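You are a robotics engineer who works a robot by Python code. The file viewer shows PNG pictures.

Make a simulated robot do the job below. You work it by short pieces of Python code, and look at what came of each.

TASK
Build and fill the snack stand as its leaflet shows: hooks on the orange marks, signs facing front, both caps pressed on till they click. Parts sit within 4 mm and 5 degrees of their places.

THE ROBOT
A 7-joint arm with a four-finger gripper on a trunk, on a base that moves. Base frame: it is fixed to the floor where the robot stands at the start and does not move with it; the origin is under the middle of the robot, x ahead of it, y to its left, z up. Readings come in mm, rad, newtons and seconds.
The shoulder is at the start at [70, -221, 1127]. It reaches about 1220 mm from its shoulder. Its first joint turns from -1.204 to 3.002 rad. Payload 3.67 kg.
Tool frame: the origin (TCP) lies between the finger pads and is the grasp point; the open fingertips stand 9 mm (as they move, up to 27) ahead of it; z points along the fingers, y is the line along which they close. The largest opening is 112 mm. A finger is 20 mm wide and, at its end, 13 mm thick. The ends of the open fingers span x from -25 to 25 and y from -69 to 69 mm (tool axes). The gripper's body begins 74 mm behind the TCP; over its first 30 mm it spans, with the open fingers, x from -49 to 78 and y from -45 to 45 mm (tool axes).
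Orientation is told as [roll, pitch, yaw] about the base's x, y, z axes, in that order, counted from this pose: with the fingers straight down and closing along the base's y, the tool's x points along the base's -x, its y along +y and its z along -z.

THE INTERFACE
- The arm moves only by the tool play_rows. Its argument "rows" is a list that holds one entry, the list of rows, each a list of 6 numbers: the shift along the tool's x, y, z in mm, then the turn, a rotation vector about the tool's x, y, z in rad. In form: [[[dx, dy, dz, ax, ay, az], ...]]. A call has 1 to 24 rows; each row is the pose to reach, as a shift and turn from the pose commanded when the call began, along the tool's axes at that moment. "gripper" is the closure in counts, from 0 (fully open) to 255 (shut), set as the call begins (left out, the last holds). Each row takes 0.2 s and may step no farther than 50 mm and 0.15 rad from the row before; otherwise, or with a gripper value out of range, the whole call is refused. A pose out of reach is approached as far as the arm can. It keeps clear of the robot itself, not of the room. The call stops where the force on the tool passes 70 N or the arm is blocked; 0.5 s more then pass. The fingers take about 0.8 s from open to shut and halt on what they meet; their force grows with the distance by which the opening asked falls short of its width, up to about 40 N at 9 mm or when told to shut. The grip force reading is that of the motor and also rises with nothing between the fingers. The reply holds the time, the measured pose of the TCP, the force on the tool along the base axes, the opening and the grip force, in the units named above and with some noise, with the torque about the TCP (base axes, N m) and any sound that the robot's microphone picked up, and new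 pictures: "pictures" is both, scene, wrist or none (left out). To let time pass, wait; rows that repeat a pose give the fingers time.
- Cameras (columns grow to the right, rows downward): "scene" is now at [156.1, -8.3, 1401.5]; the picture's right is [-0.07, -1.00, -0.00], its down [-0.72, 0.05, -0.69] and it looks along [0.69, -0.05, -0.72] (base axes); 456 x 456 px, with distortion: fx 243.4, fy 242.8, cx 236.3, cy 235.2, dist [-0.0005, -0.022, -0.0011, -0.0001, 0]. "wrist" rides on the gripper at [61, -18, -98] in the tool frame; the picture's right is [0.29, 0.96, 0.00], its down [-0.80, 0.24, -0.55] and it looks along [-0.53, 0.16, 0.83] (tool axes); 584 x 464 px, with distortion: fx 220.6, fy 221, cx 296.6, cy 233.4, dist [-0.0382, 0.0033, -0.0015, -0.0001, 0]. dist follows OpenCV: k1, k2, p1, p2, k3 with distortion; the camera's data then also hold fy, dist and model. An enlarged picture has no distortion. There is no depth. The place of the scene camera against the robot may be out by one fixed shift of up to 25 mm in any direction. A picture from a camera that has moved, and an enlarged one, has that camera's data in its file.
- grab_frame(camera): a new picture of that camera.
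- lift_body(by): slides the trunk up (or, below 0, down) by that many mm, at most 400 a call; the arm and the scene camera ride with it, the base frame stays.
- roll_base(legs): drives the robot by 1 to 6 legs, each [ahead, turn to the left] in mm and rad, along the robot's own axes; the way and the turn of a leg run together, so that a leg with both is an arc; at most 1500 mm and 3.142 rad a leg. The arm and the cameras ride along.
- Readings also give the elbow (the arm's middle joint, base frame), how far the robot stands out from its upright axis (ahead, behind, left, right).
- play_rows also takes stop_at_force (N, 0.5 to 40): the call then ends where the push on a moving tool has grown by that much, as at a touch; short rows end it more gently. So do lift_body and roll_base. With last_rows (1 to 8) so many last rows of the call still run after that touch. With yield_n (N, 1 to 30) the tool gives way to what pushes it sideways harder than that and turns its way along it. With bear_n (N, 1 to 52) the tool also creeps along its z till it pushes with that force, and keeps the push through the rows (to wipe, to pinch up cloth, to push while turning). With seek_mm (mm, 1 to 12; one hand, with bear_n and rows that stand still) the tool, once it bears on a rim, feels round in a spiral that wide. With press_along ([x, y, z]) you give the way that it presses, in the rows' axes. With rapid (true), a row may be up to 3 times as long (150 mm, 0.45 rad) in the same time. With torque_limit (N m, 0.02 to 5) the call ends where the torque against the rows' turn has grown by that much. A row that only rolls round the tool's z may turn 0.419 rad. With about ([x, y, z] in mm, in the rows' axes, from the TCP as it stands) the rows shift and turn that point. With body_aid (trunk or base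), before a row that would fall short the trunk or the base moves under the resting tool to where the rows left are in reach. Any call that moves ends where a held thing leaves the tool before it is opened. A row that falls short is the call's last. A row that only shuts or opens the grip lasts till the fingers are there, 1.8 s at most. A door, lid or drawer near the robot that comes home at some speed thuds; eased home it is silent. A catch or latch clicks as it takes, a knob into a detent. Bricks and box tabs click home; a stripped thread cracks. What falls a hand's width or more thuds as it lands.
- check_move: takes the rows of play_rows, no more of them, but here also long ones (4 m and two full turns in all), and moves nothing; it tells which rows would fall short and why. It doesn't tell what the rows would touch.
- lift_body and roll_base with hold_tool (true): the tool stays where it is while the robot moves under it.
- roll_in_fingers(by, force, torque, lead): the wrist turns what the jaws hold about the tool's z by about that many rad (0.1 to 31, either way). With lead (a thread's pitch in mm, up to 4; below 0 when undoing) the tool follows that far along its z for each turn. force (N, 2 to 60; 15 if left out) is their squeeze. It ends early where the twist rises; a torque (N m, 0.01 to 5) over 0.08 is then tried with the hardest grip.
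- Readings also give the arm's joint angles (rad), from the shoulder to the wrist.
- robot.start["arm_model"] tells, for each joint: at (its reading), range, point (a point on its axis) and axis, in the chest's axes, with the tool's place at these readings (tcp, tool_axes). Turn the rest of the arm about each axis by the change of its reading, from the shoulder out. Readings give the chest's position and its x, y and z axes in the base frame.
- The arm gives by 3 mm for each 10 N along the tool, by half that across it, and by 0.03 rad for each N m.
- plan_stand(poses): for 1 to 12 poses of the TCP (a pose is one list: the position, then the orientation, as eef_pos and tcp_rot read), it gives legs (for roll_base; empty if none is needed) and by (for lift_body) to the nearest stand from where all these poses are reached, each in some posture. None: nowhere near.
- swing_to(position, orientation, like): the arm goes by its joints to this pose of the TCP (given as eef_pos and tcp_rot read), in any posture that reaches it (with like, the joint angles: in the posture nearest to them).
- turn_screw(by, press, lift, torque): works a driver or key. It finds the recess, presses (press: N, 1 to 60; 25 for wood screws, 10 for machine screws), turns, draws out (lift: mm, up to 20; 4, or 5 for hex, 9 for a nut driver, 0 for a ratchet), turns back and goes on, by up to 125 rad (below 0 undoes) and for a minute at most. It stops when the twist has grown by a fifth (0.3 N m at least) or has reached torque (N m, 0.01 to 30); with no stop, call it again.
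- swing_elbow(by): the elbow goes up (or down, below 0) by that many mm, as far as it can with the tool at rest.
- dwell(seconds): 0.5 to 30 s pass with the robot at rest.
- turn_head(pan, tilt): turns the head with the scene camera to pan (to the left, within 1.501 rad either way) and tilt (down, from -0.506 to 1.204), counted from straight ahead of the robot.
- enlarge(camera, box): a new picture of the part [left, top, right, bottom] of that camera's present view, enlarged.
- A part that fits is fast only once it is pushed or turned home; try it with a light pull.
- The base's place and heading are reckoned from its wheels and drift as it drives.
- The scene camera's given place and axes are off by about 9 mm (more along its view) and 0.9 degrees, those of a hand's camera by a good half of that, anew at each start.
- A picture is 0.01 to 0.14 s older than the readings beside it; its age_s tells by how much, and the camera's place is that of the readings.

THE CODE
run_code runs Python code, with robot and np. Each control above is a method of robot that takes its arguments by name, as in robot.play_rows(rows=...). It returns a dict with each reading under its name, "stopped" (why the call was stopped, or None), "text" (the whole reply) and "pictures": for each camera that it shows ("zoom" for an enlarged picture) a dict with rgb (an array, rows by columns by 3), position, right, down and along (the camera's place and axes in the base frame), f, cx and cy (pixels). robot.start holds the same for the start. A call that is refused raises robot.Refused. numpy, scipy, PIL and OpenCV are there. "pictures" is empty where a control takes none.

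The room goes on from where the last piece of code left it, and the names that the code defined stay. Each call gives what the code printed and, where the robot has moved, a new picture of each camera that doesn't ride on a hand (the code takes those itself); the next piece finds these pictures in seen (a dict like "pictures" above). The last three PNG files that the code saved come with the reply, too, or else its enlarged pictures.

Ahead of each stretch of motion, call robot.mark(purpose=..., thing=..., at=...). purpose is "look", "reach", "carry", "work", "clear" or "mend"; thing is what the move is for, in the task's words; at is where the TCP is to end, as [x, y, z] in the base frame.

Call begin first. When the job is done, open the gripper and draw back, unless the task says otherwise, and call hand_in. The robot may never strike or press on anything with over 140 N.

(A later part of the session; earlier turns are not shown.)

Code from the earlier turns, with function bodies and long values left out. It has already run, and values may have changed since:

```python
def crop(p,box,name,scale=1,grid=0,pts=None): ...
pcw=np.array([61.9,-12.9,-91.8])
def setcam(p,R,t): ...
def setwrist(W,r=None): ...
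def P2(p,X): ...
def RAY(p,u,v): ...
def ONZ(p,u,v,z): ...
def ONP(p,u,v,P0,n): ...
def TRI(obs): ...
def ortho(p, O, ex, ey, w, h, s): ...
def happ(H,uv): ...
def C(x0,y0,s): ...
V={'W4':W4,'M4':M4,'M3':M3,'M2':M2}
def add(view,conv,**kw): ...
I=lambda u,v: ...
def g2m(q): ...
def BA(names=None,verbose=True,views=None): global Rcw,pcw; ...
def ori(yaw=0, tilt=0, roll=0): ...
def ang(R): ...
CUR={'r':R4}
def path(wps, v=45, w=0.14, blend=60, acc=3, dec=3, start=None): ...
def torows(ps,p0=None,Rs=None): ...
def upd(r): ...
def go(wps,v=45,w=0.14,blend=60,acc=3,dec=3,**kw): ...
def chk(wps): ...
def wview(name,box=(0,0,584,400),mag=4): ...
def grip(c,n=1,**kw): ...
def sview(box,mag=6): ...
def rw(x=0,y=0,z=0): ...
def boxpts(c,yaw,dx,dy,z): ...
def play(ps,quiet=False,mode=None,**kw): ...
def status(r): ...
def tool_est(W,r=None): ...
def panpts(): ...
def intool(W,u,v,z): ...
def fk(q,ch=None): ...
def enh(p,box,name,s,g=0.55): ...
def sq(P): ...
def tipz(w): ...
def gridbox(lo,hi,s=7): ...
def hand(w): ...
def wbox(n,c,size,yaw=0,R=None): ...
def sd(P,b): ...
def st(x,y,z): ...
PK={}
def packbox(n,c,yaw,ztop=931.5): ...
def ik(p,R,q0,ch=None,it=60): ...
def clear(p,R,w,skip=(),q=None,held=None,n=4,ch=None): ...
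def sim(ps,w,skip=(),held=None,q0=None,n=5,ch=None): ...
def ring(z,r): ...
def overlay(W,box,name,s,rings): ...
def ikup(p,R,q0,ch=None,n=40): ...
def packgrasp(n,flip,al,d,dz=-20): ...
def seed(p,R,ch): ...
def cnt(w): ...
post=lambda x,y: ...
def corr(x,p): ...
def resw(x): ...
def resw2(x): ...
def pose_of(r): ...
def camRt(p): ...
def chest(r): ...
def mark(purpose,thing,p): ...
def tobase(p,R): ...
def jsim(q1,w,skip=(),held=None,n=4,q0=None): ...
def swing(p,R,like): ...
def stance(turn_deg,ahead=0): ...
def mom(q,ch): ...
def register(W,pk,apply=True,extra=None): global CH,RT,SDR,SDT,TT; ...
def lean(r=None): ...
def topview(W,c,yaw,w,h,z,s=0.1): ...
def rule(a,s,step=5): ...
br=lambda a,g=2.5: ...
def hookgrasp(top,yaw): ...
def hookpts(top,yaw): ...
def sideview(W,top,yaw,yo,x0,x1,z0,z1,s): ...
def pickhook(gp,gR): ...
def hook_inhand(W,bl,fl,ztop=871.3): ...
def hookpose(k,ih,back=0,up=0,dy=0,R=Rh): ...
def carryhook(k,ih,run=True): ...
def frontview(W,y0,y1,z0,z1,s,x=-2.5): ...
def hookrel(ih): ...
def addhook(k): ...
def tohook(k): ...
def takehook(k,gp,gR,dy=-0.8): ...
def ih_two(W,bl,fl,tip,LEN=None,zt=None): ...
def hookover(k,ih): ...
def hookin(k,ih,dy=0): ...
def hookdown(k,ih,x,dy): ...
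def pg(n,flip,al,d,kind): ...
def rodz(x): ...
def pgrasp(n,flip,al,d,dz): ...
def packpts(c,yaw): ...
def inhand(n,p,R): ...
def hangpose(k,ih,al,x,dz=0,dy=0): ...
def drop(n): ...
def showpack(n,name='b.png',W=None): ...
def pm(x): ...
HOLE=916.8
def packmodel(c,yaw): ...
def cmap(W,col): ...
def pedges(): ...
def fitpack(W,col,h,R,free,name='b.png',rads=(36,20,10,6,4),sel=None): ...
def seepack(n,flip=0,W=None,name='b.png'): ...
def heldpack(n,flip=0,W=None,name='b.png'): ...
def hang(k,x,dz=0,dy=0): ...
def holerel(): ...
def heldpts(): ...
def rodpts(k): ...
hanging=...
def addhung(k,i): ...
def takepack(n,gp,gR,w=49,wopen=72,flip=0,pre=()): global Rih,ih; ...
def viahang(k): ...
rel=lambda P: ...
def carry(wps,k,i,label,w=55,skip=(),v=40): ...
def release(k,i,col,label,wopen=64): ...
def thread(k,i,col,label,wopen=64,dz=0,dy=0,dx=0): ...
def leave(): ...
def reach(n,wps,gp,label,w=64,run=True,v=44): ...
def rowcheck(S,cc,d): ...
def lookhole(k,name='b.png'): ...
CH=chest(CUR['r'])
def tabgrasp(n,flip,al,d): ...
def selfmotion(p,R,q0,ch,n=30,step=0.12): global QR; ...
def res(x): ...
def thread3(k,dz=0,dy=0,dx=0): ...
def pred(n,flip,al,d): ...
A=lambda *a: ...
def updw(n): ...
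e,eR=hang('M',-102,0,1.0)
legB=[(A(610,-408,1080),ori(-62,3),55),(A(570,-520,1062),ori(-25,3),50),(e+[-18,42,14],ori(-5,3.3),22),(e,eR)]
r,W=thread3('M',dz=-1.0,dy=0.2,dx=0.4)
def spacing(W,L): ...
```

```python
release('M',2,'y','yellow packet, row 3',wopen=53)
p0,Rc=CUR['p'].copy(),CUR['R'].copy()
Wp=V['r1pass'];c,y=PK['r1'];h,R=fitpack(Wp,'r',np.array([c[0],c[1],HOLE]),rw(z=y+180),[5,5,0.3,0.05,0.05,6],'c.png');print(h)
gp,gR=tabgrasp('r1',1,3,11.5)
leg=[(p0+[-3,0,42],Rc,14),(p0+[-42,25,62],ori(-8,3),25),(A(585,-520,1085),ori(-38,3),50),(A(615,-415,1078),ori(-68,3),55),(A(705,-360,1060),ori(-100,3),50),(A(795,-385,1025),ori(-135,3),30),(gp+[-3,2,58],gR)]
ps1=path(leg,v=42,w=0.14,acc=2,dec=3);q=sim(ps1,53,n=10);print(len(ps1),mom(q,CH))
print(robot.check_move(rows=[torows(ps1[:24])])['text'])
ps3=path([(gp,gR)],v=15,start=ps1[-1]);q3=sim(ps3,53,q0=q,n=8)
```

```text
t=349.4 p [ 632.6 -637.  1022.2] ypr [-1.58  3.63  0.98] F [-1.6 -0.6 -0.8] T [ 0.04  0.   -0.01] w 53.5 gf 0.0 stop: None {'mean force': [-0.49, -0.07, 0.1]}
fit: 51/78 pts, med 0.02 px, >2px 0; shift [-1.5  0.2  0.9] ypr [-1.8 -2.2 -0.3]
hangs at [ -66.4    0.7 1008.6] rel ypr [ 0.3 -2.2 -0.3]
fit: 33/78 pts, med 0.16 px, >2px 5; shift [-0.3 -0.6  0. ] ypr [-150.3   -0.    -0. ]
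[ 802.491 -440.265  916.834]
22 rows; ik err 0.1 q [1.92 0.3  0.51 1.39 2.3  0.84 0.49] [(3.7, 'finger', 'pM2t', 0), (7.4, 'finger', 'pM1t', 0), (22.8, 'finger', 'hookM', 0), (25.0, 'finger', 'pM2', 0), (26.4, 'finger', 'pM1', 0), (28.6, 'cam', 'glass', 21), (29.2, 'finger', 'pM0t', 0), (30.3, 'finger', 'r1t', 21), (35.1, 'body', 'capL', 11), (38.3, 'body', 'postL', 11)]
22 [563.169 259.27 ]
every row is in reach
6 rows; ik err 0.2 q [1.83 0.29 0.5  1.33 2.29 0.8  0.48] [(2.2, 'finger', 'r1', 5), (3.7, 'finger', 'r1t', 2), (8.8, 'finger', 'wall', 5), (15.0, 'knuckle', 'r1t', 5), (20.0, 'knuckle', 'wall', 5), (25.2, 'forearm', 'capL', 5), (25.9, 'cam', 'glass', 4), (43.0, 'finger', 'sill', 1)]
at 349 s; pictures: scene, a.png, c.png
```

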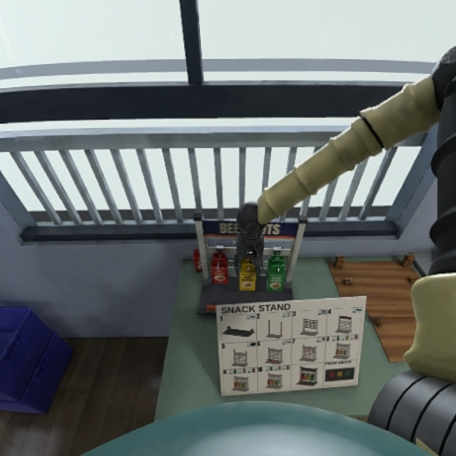

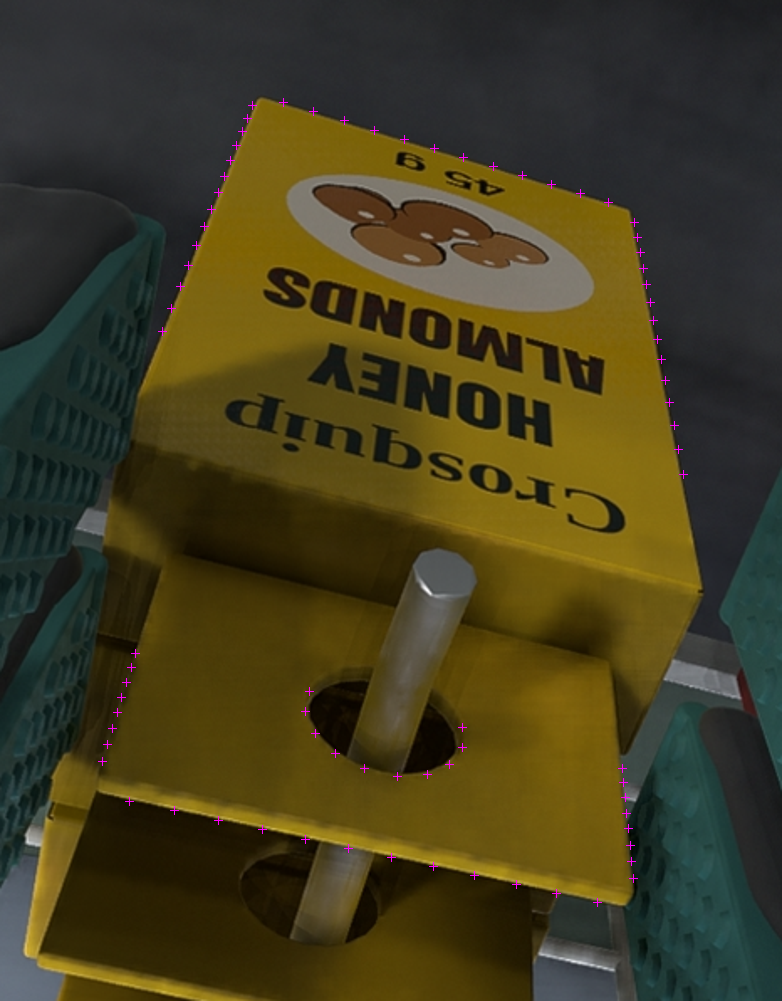

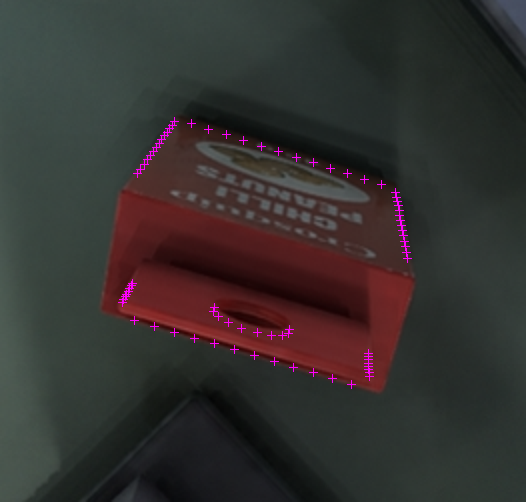

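```python
leg=[(p0+[-3,0,48],Rc,12),(p0+[-42,18,64],ori(-7,3),22),(A(585,-520,1085),ori(-38,3),50),(A(615,-415,1078),ori(-68,3),55),(A(705,-358,1060),ori(-100,3),50),(A(795,-385,1025),ori(-135,3),30),(gp+[-3,2,58],gR)]
ps1=path(leg,v=42,w=0.14,acc=3,dec=3);q=sim(ps1,53,n=6);print(len(ps1))
t=robot.check_move(rows=[torows(ps1[:24])])['text'];print(t)
if t.startswith('every') and len(ps1)<=24:
    mark('reach','red packet, row 3',gp);r=play(ps1);print(r['joint angles'],lean())
    W=seepack('r1',1);updw('r1')
    gp,gR=tabgrasp('r1',1,3,11.5);ps=path([(gp+[0,0,38],gR,8),(gp,gR)],v=10,acc=1,dec=2);sim(ps,53.6,n=8)
    S=sview((160,150,250,280),6);crop(S,(0,0,540,780),'a.png',1.6)
```

```text
22 rows; ik err 0.1 q [1.92 0.3  0.51 1.39 2.31 0.84 0.49] [(3.7, 'finger', 'pM2t', 0), (6.9, 'finger', 'pM1t', 0), (18.7, 'finger', 'pM2', 0), (20.0, 'finger', 'pM1', 0), (22.8, 'finger', 'hookM', 0), (27.4, 'finger', 'pM0', 0)]
22
every row is in reach
t=354.1 p [ 808.1 -431.8  985.2] ypr [-150.7     2.85   -0.04] F [ 0.3 -0.1  0.2] T [ 0.01  0.02 -0.03] w 53.5 gf 0.1 stop: None {}
[1.918, 0.304, 0.51, 1.395, 2.297, 0.834, 0.494] 0.02
fit: 58/78 pts, med 0.54 px, >2px 2; shift [ 1.1  0.2 -0.1] ypr [-149.9   -0.2    0.1]
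r1 (array([ 803.955, -439.468,  931.6  ]), np.float64(-329.9265187544398))
7 rows; ik err 0.1 q [1.83 0.29 0.51 1.32 2.29 0.8  0.46] [(4.0, 'finger', 'r1', 6), (5.0, 'finger', 'r1t', 3), (7.3, 'finger', 'wall', 6), (15.0, 'knuckle', 'r1t', 6), (19.5, 'knuckle', 'wall', 6), (25.5, 'cam', 'glass', 2), (31.3, 'forearm', 'capL', 4), (38.6, 'finger', 'sill', 2)]
at 354 s; pictures: scene, b.png, a.png
```

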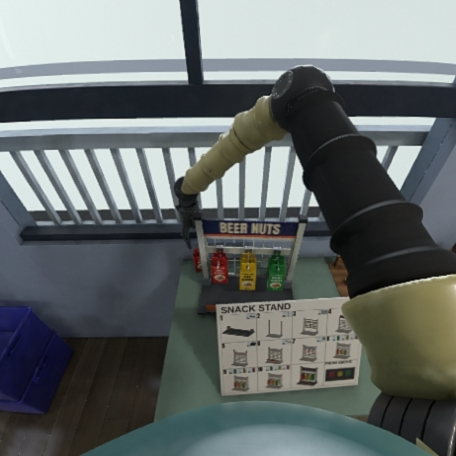

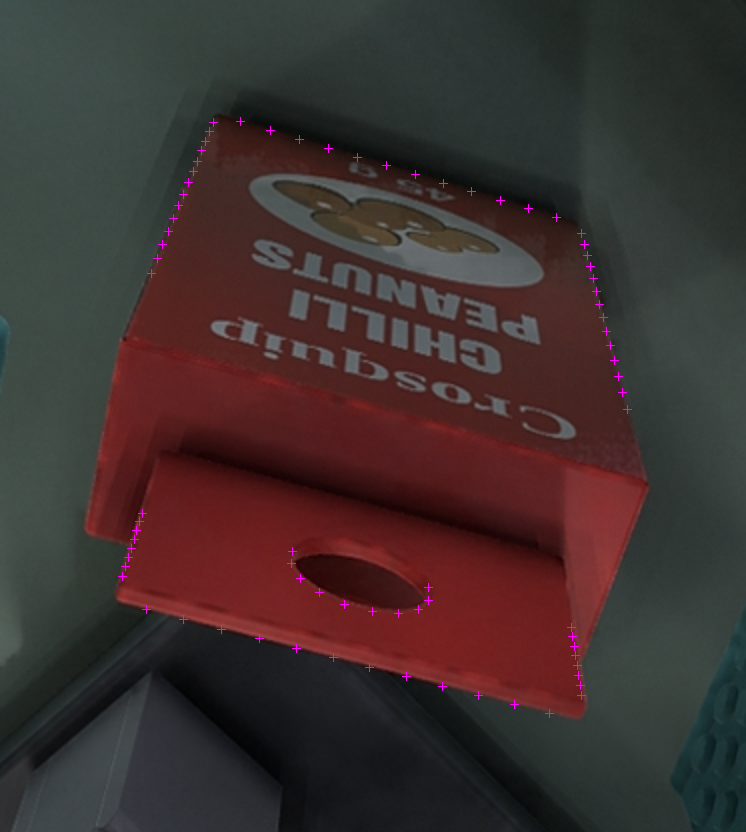

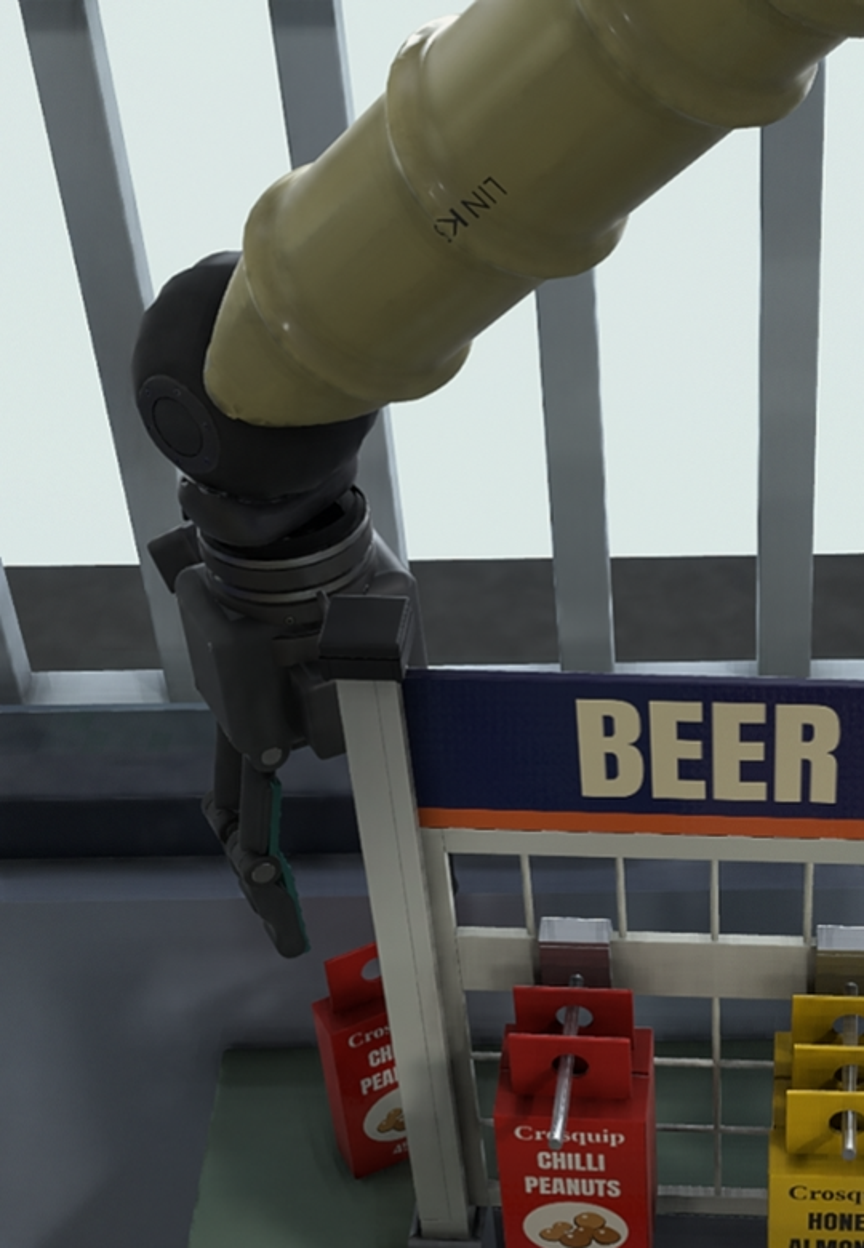

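```python
PK['r1']=(PK['r1'][0],30.07)
r=play(ps,stop_at_force=4)
if not r['stopped']:
    r=grip(cnt(38));ih,Rih=heldpack('r1',1);drop('r1')
```

```text
t=356.8 p [ 814.9 -432.5  929.5] ypr [-150.16    2.95   -0.05] F [ 0.1 -0.4  0. ] T [-0.01 -0.01 -0.03] w 53.1 gf 0.1 stop: None {}
t=357.5 p [ 814.9 -432.9  929.8] ypr [-150.05    2.9    -0.1 ] F [-0.5 -0.5 -0.3] T [ 0.01 -0.03 -0.01] w 43.2 gf 20.0 stop: None {'mean force': [0.33, -0.07, 0.0]}
fit: 67/78 pts, med 0.09 px, >2px 7; shift [-0.9 -0.5 -0.5] ypr [-150.2   -0.5   -0.4]
in hand [-13.1   0.3  14.2] tool ypr for upright [-2.   3.4  0.3]
at 358 s; pictures: scene, b.png
```

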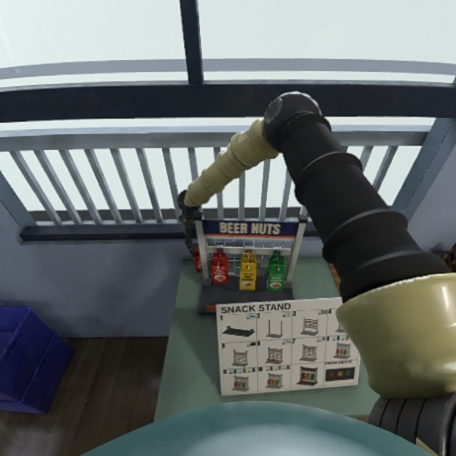

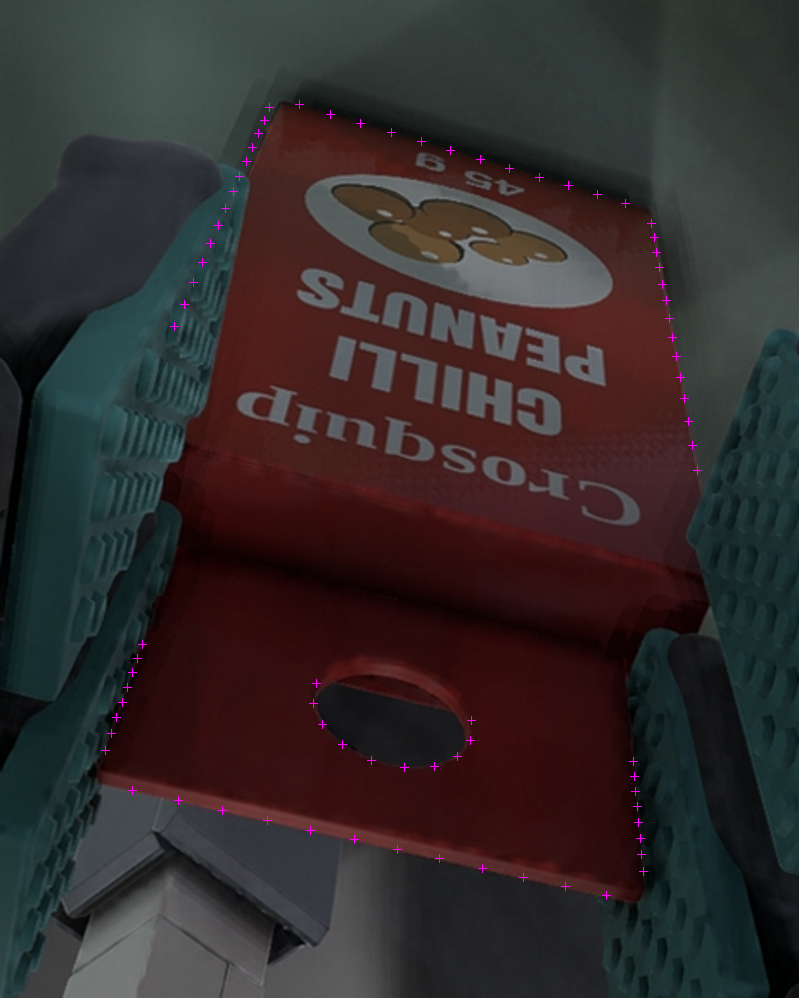

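```python
p0,Rc=CUR['p'].copy(),CUR['R'].copy()
e,eR=hang('L',-102,-0.8,0.6);print(e,ang(eR))
leg=[(p0+[-4,3,45],Rc,22),(A(795,-385,1010),ori(-135,3),35),(A(705,-358,1040),ori(-100,3),50),(A(612,-405,1045),ori(-60,3),50),(e+[-20,48,10],ori(-15,3.3),28),(e,eR)]
ps=path(leg,v=38,w=0.135,acc=3,dec=4);q=sim(ps,43,held=heldpts(),skip=('held:table',),n=9);print(len(ps))
```

```text
[ 596.134 -533.098 1028.489] [-1.954  3.413  0.268]
23 rows; ik err 0.1 q [ 2.12  0.58  0.55  2.12  1.59  0.77 -1.37] [(10.4, 'finger', 'wall', 0), (12.5, 'held', 'hookL', 22), (14.4, 'finger', 'hookL', 21), (25.5, 'cam', 'glass', 0), (31.1, 'forearm', 'capL', 0), (32.2, 'knuckle', 'hookL', 21), (32.3, 'knuckle', 'wall', 0), (36.6, 'held', 'wall', 0), (37.0, 'forearm', 'postL', 0)]
23
at 358 s; pictures: none, as the robot has not moved
```

```python
W=carry(leg,'L',2,'red packet, row 3',w=43,v=36)
```

```text
23 rows; ik err 0.1 q [ 2.12  0.58  0.55  2.12  1.59  0.77 -1.37] [(10.4, 'finger', 'wall', 0), (12.5, 'held', 'hookL', 22), (14.4, 'finger', 'hookL', 21), (25.4, 'cam', 'glass', 0), (30.8, 'forearm', 'capL', 0), (31.3, 'knuckle', 'wall', 0)]
every row is in reach
t=362.6 p [ 595.6 -531.5 1028.1] ypr [-1.94  3.2   0.18] F [-0.4 -0.2  0.6] T [-0.04  0.01 -0.03] w 43.2 gf 19.8 stop: None {}
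[2.117, 0.567, 0.55, 2.117, 1.597, 0.766, -1.368] 0.03
hole [-102.6  105.  1014.7]
at 363 s; pictures: scene, b.png
```

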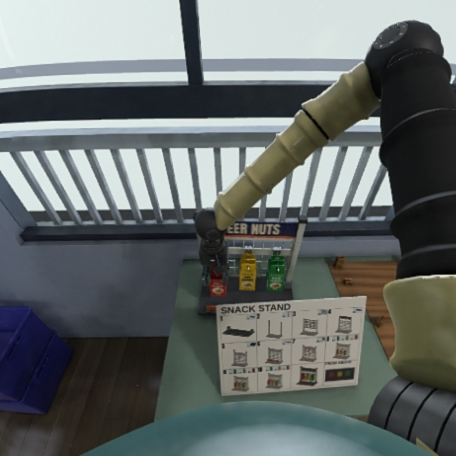

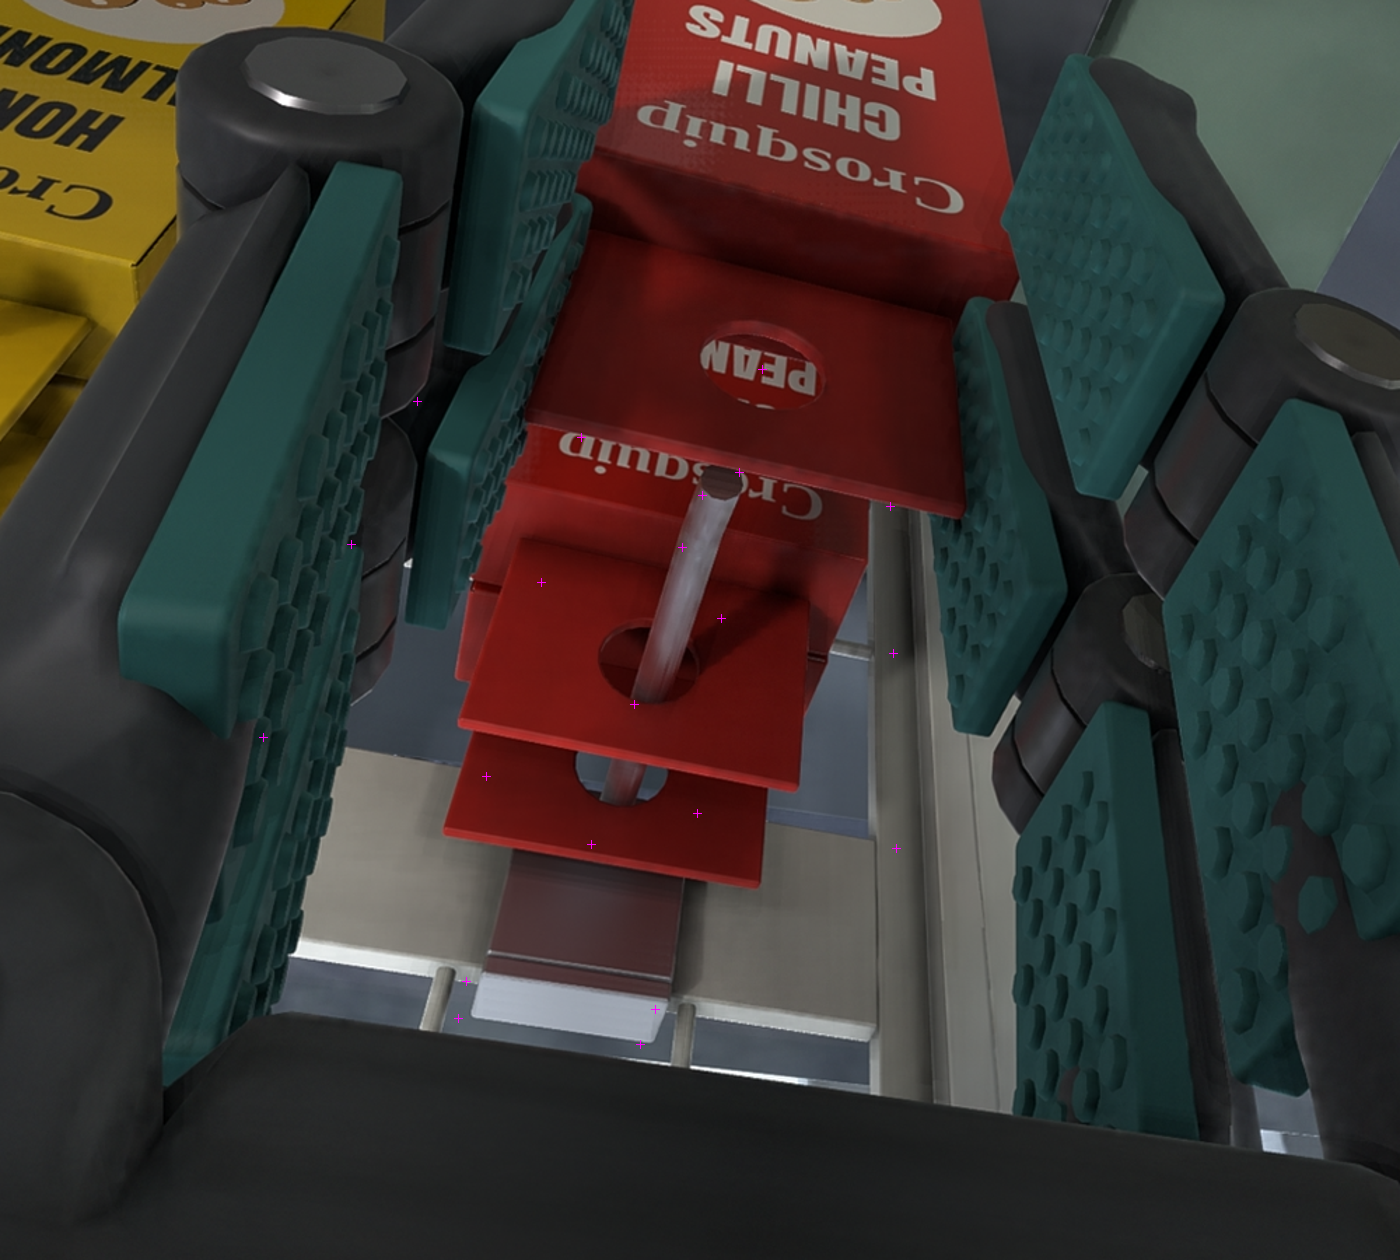

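```python
r,W=thread3('L',dz=-0.9,dy=1.5,dx=-0.2)
```

```text
t=364.7 p [ 632.5 -536.2 1022. ] ypr [-2.02  3.6   0.1 ] F [-0.4  0.1  0.4] T [0.04 0.04 0.01] w 43.2 gf 20.0 stop: None {}
hole [ -65.5  101.5 1008.7]
at 365 s; pictures: scene, b.png
```

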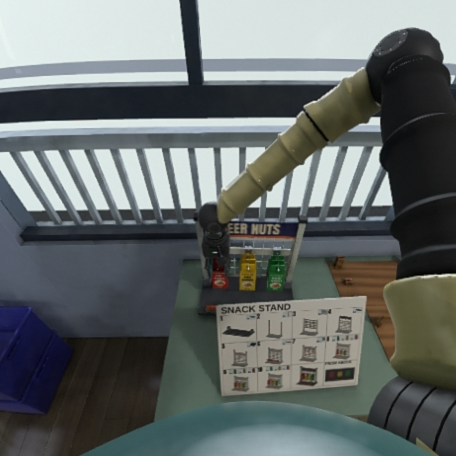

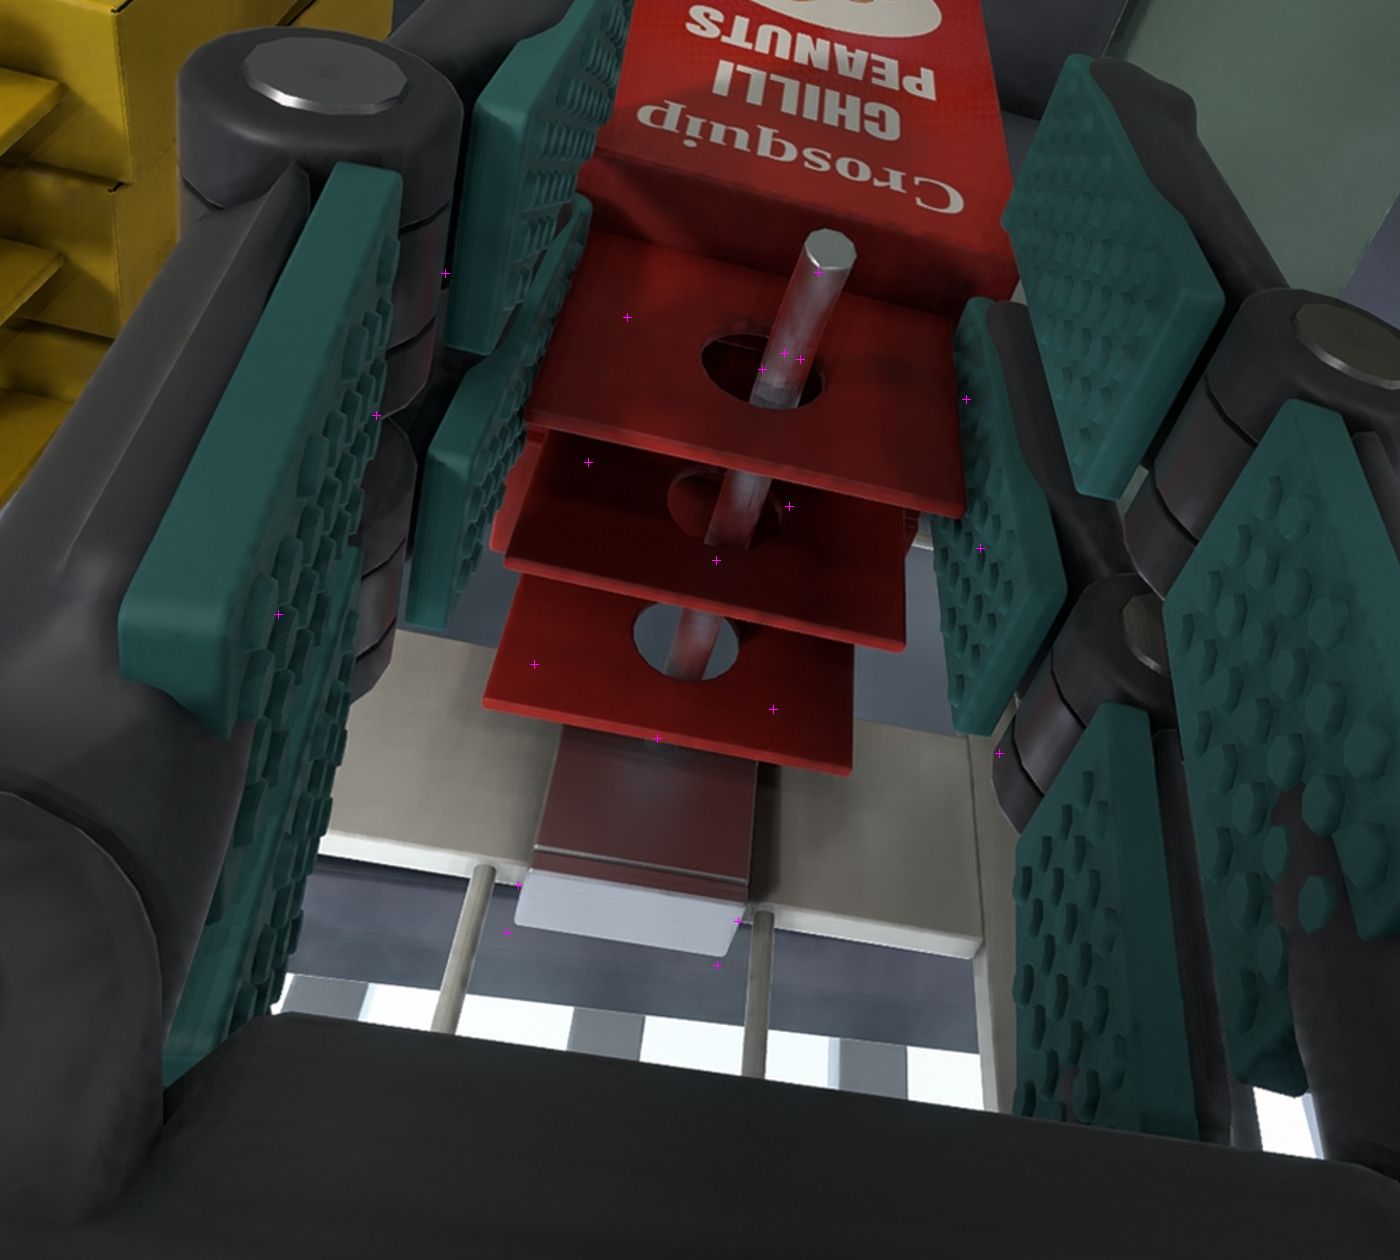

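```python
spacing(W,[('held',((527,419),(964,513)),1023.6,44.1),('row2',((505,563),(904,648)),1022.2,44.1),('row1',((484,704),(851,771)),1022.2,44.1),('hook',((529,870),(747,903)),1034.6,26)])
```

```text
held [ -65.4  101.7 1023.6] width 43.1 by width [ -63.5  102.  1021.5]
row2 [ -42.9  102.5 1022.2] width 44.1 by width [ -42.8  102.5 1022.2]
row1 [ -18.4  103.3 1022.2] width 44.5 by width [ -19.6  103.1 1023. ]
hook [  -6.9  103.4 1034.6] width 25.7 by width [  -5.2  103.6 1033.7]
at 365 s; pictures: none, as the robot has not moved
```

```python
p0,Rc=CUR['p'].copy(),CUR['R'].copy()
end=A(520,-400,1150)
mark('clear','red packet, row 3',end)
r=grip(cnt(54));W=wview(None,(100,0,500,420));hanging(W,'L',2,'r');addhung('L',2)
p0,Rc=CUR['p'].copy(),CUR['R'].copy()
leg=[(p0+[-3,0,48],Rc,12),(p0+[-45,20,72],Rc,25),(end,ori(5,5))]
ps=path(leg,v=38,w=0.14,acc=3,dec=3);q=sim(ps,54,n=6);print(mom(q,CH))
print(robot.check_move(rows=[torows(ps)])['text'])
```

```text
t=365.3 p [ 633.7 -536.1 1022.6] ypr [-2.05  3.58  0.19] F [ 0.9  0.5 -0.7] T [0.03 0.01 0.02] w 53.4 gf 0.0 stop: None {'mean force': [-0.09, -0.19, -0.63]}
fit: 49/78 pts, med 0.03 px, >2px 0; shift [-0.2 -1.4  0.6] ypr [-1.8  0.4  1.3]
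hangs at [ -65.1  101.4 1008.3] rel ypr [0.3 0.4 1.3]
9 rows; ik err 0.2 q [ 2.23  0.37  0.78  2.13  1.82  0.89 -1.37] [(4.8, 'finger', 'pL2t', 0), (9.9, 'finger', 'pL1t', 0), (17.5, 'finger', 'pL2', 0), (18.7, 'finger', 'pL1', 0), (23.9, 'finger', 'hookL', 0), (27.3, 'knuckle', 'pL2t', 0)]
[427.979 211.654]
every row is in reach
at 365 s; pictures: scene, a.png
```

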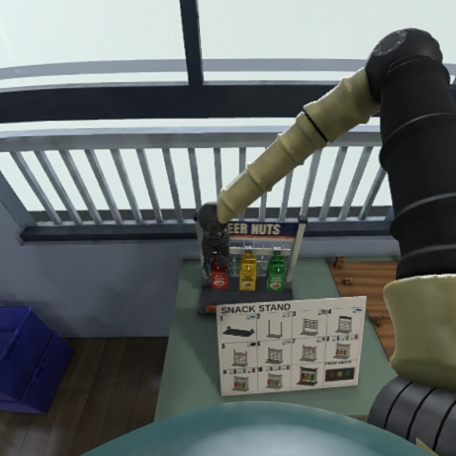

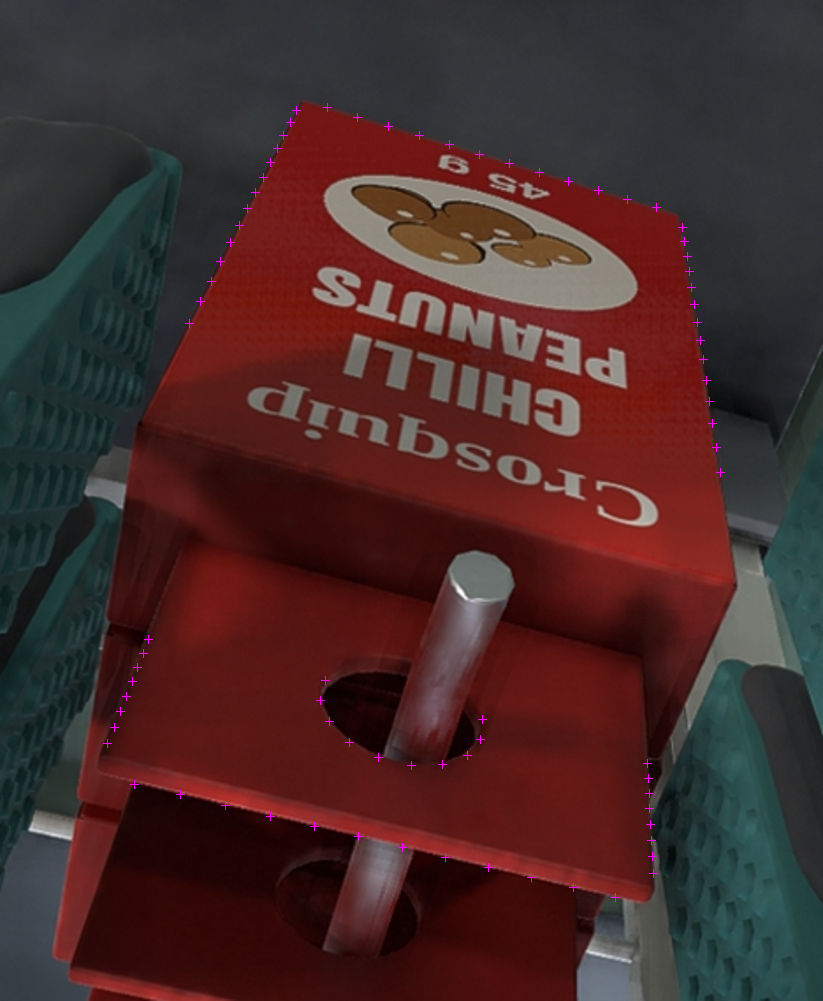

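```python
for w_ in (70,90,112): print(w_,clear(p0,Rc,w_,n=3))
sim(ps,112,n=4)
if min(clear(p0,Rc,w_,n=1)[0][0] for w_ in (70,90,112))>3:
    r=play(ps,gripper=0);print(r['joint angles'],lean())
    S=sview((185,205,315,325),6);crop(S,(0,0,780,720),'a.png',1.8)
```

```text
70 [(11.3, 'finger', 'pL2'), (12.3, 'finger', 'pL1'), (12.9, 'finger', 'pL2t')]
90 [(21.0, 'finger', 'pM2'), (21.7, 'finger', 'pM2t'), (21.9, 'finger', 'pM1')]
112 [(10.7, 'finger', 'pM2t'), (13.9, 'finger', 'pM1t'), (22.4, 'finger', 'pM2')]
9 rows; ik err 0.2 q [ 2.23  0.37  0.78  2.13  1.82  0.89 -1.37] [(10.9, 'finger', 'pM2t', 0), (14.7, 'finger', 'pM1t', 0), (30.6, 'finger', 'hookM', 0), (32.3, 'body', 'grid', 0)]
t=367.7 p [ 520.8 -399.4 1147.9] ypr [4.87 4.83 0.09] F [-0.2  0.1  0. ] T [ 0.01  0.   -0.01] w 112.1 gf 0.1 stop: None {}
[2.222, 0.377, 0.787, 2.128, 1.815, 0.888, -1.36] 0.04
at 368 s; pictures: scene, a.png
```

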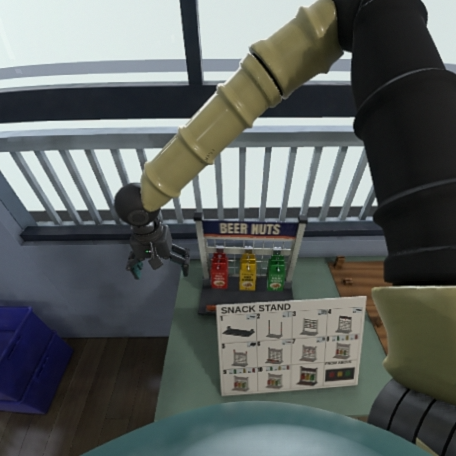

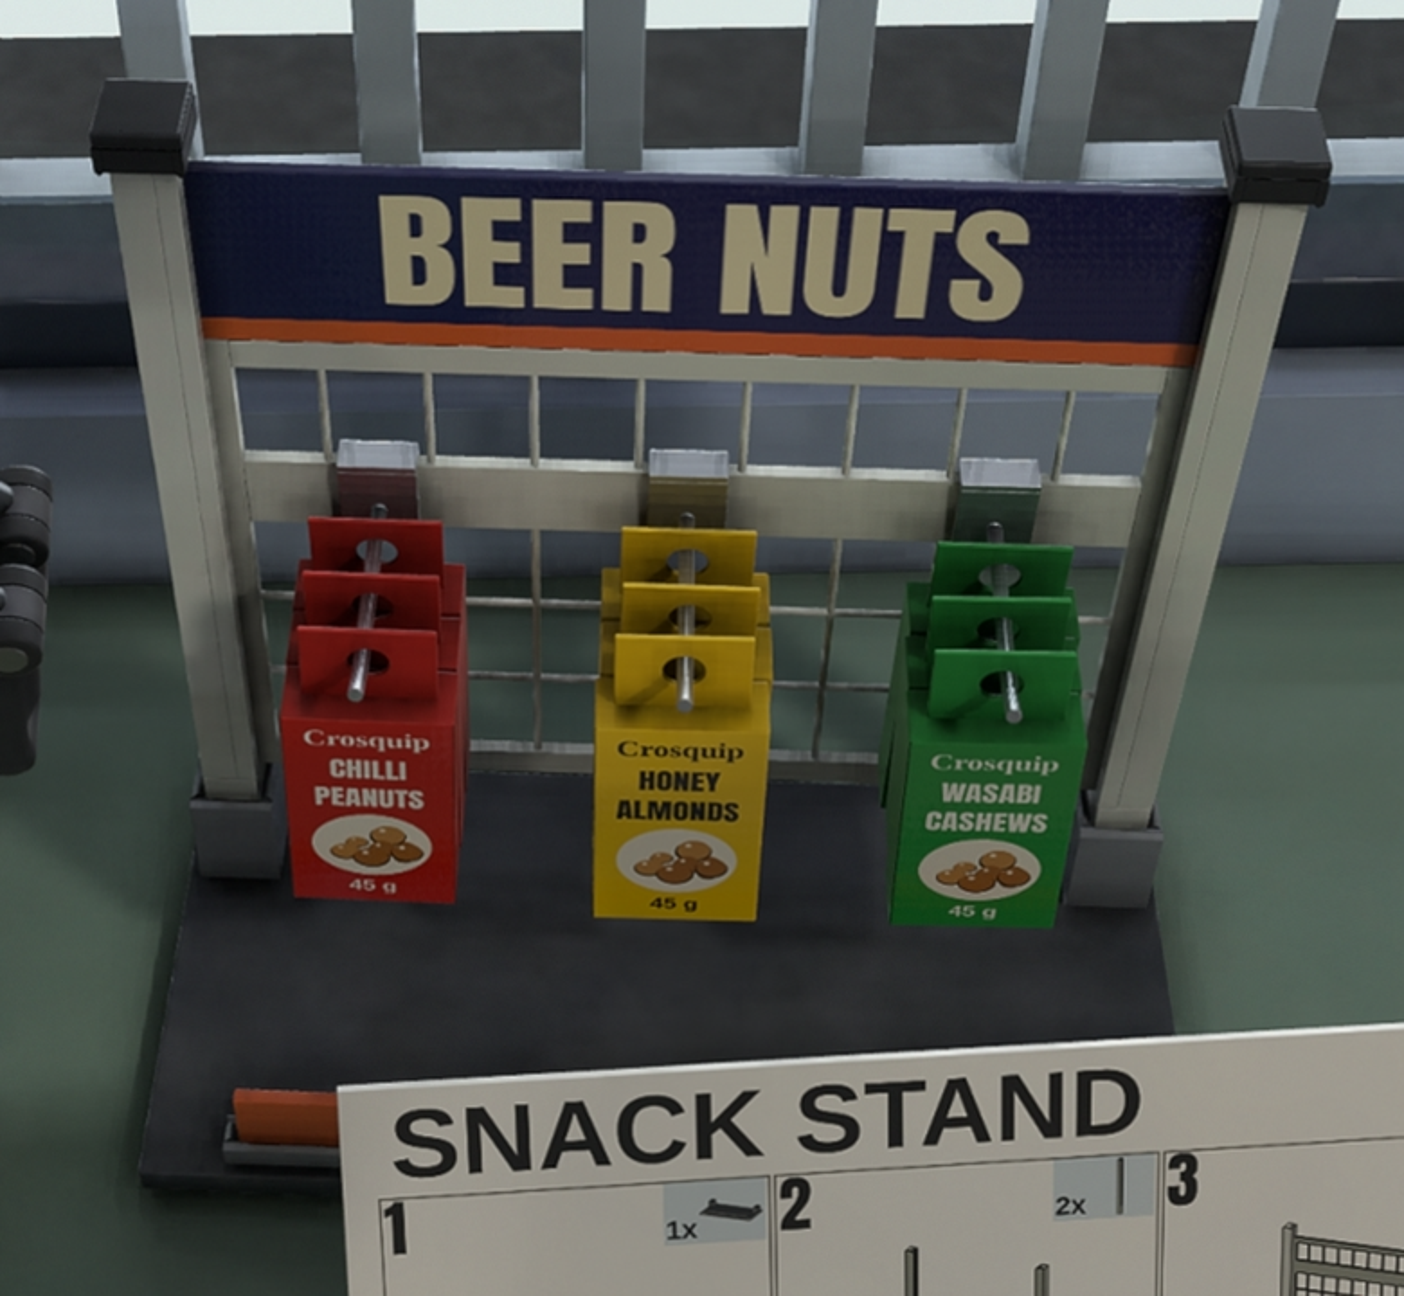

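```python
S=sview((205,235,295,295),6);crop(S,(0,0,540,360),'a.png',2.8)
S2=sview((215,295,370,400),6);crop(S2,(0,0,930,630),'b.png',1.7)
W=wview(None,(0,0,584,464),3);crop(W,(0,0,1752,1392),'c.png',0.8)
```

```text
at 368 s; pictures: a.png, b.png, c.png
```

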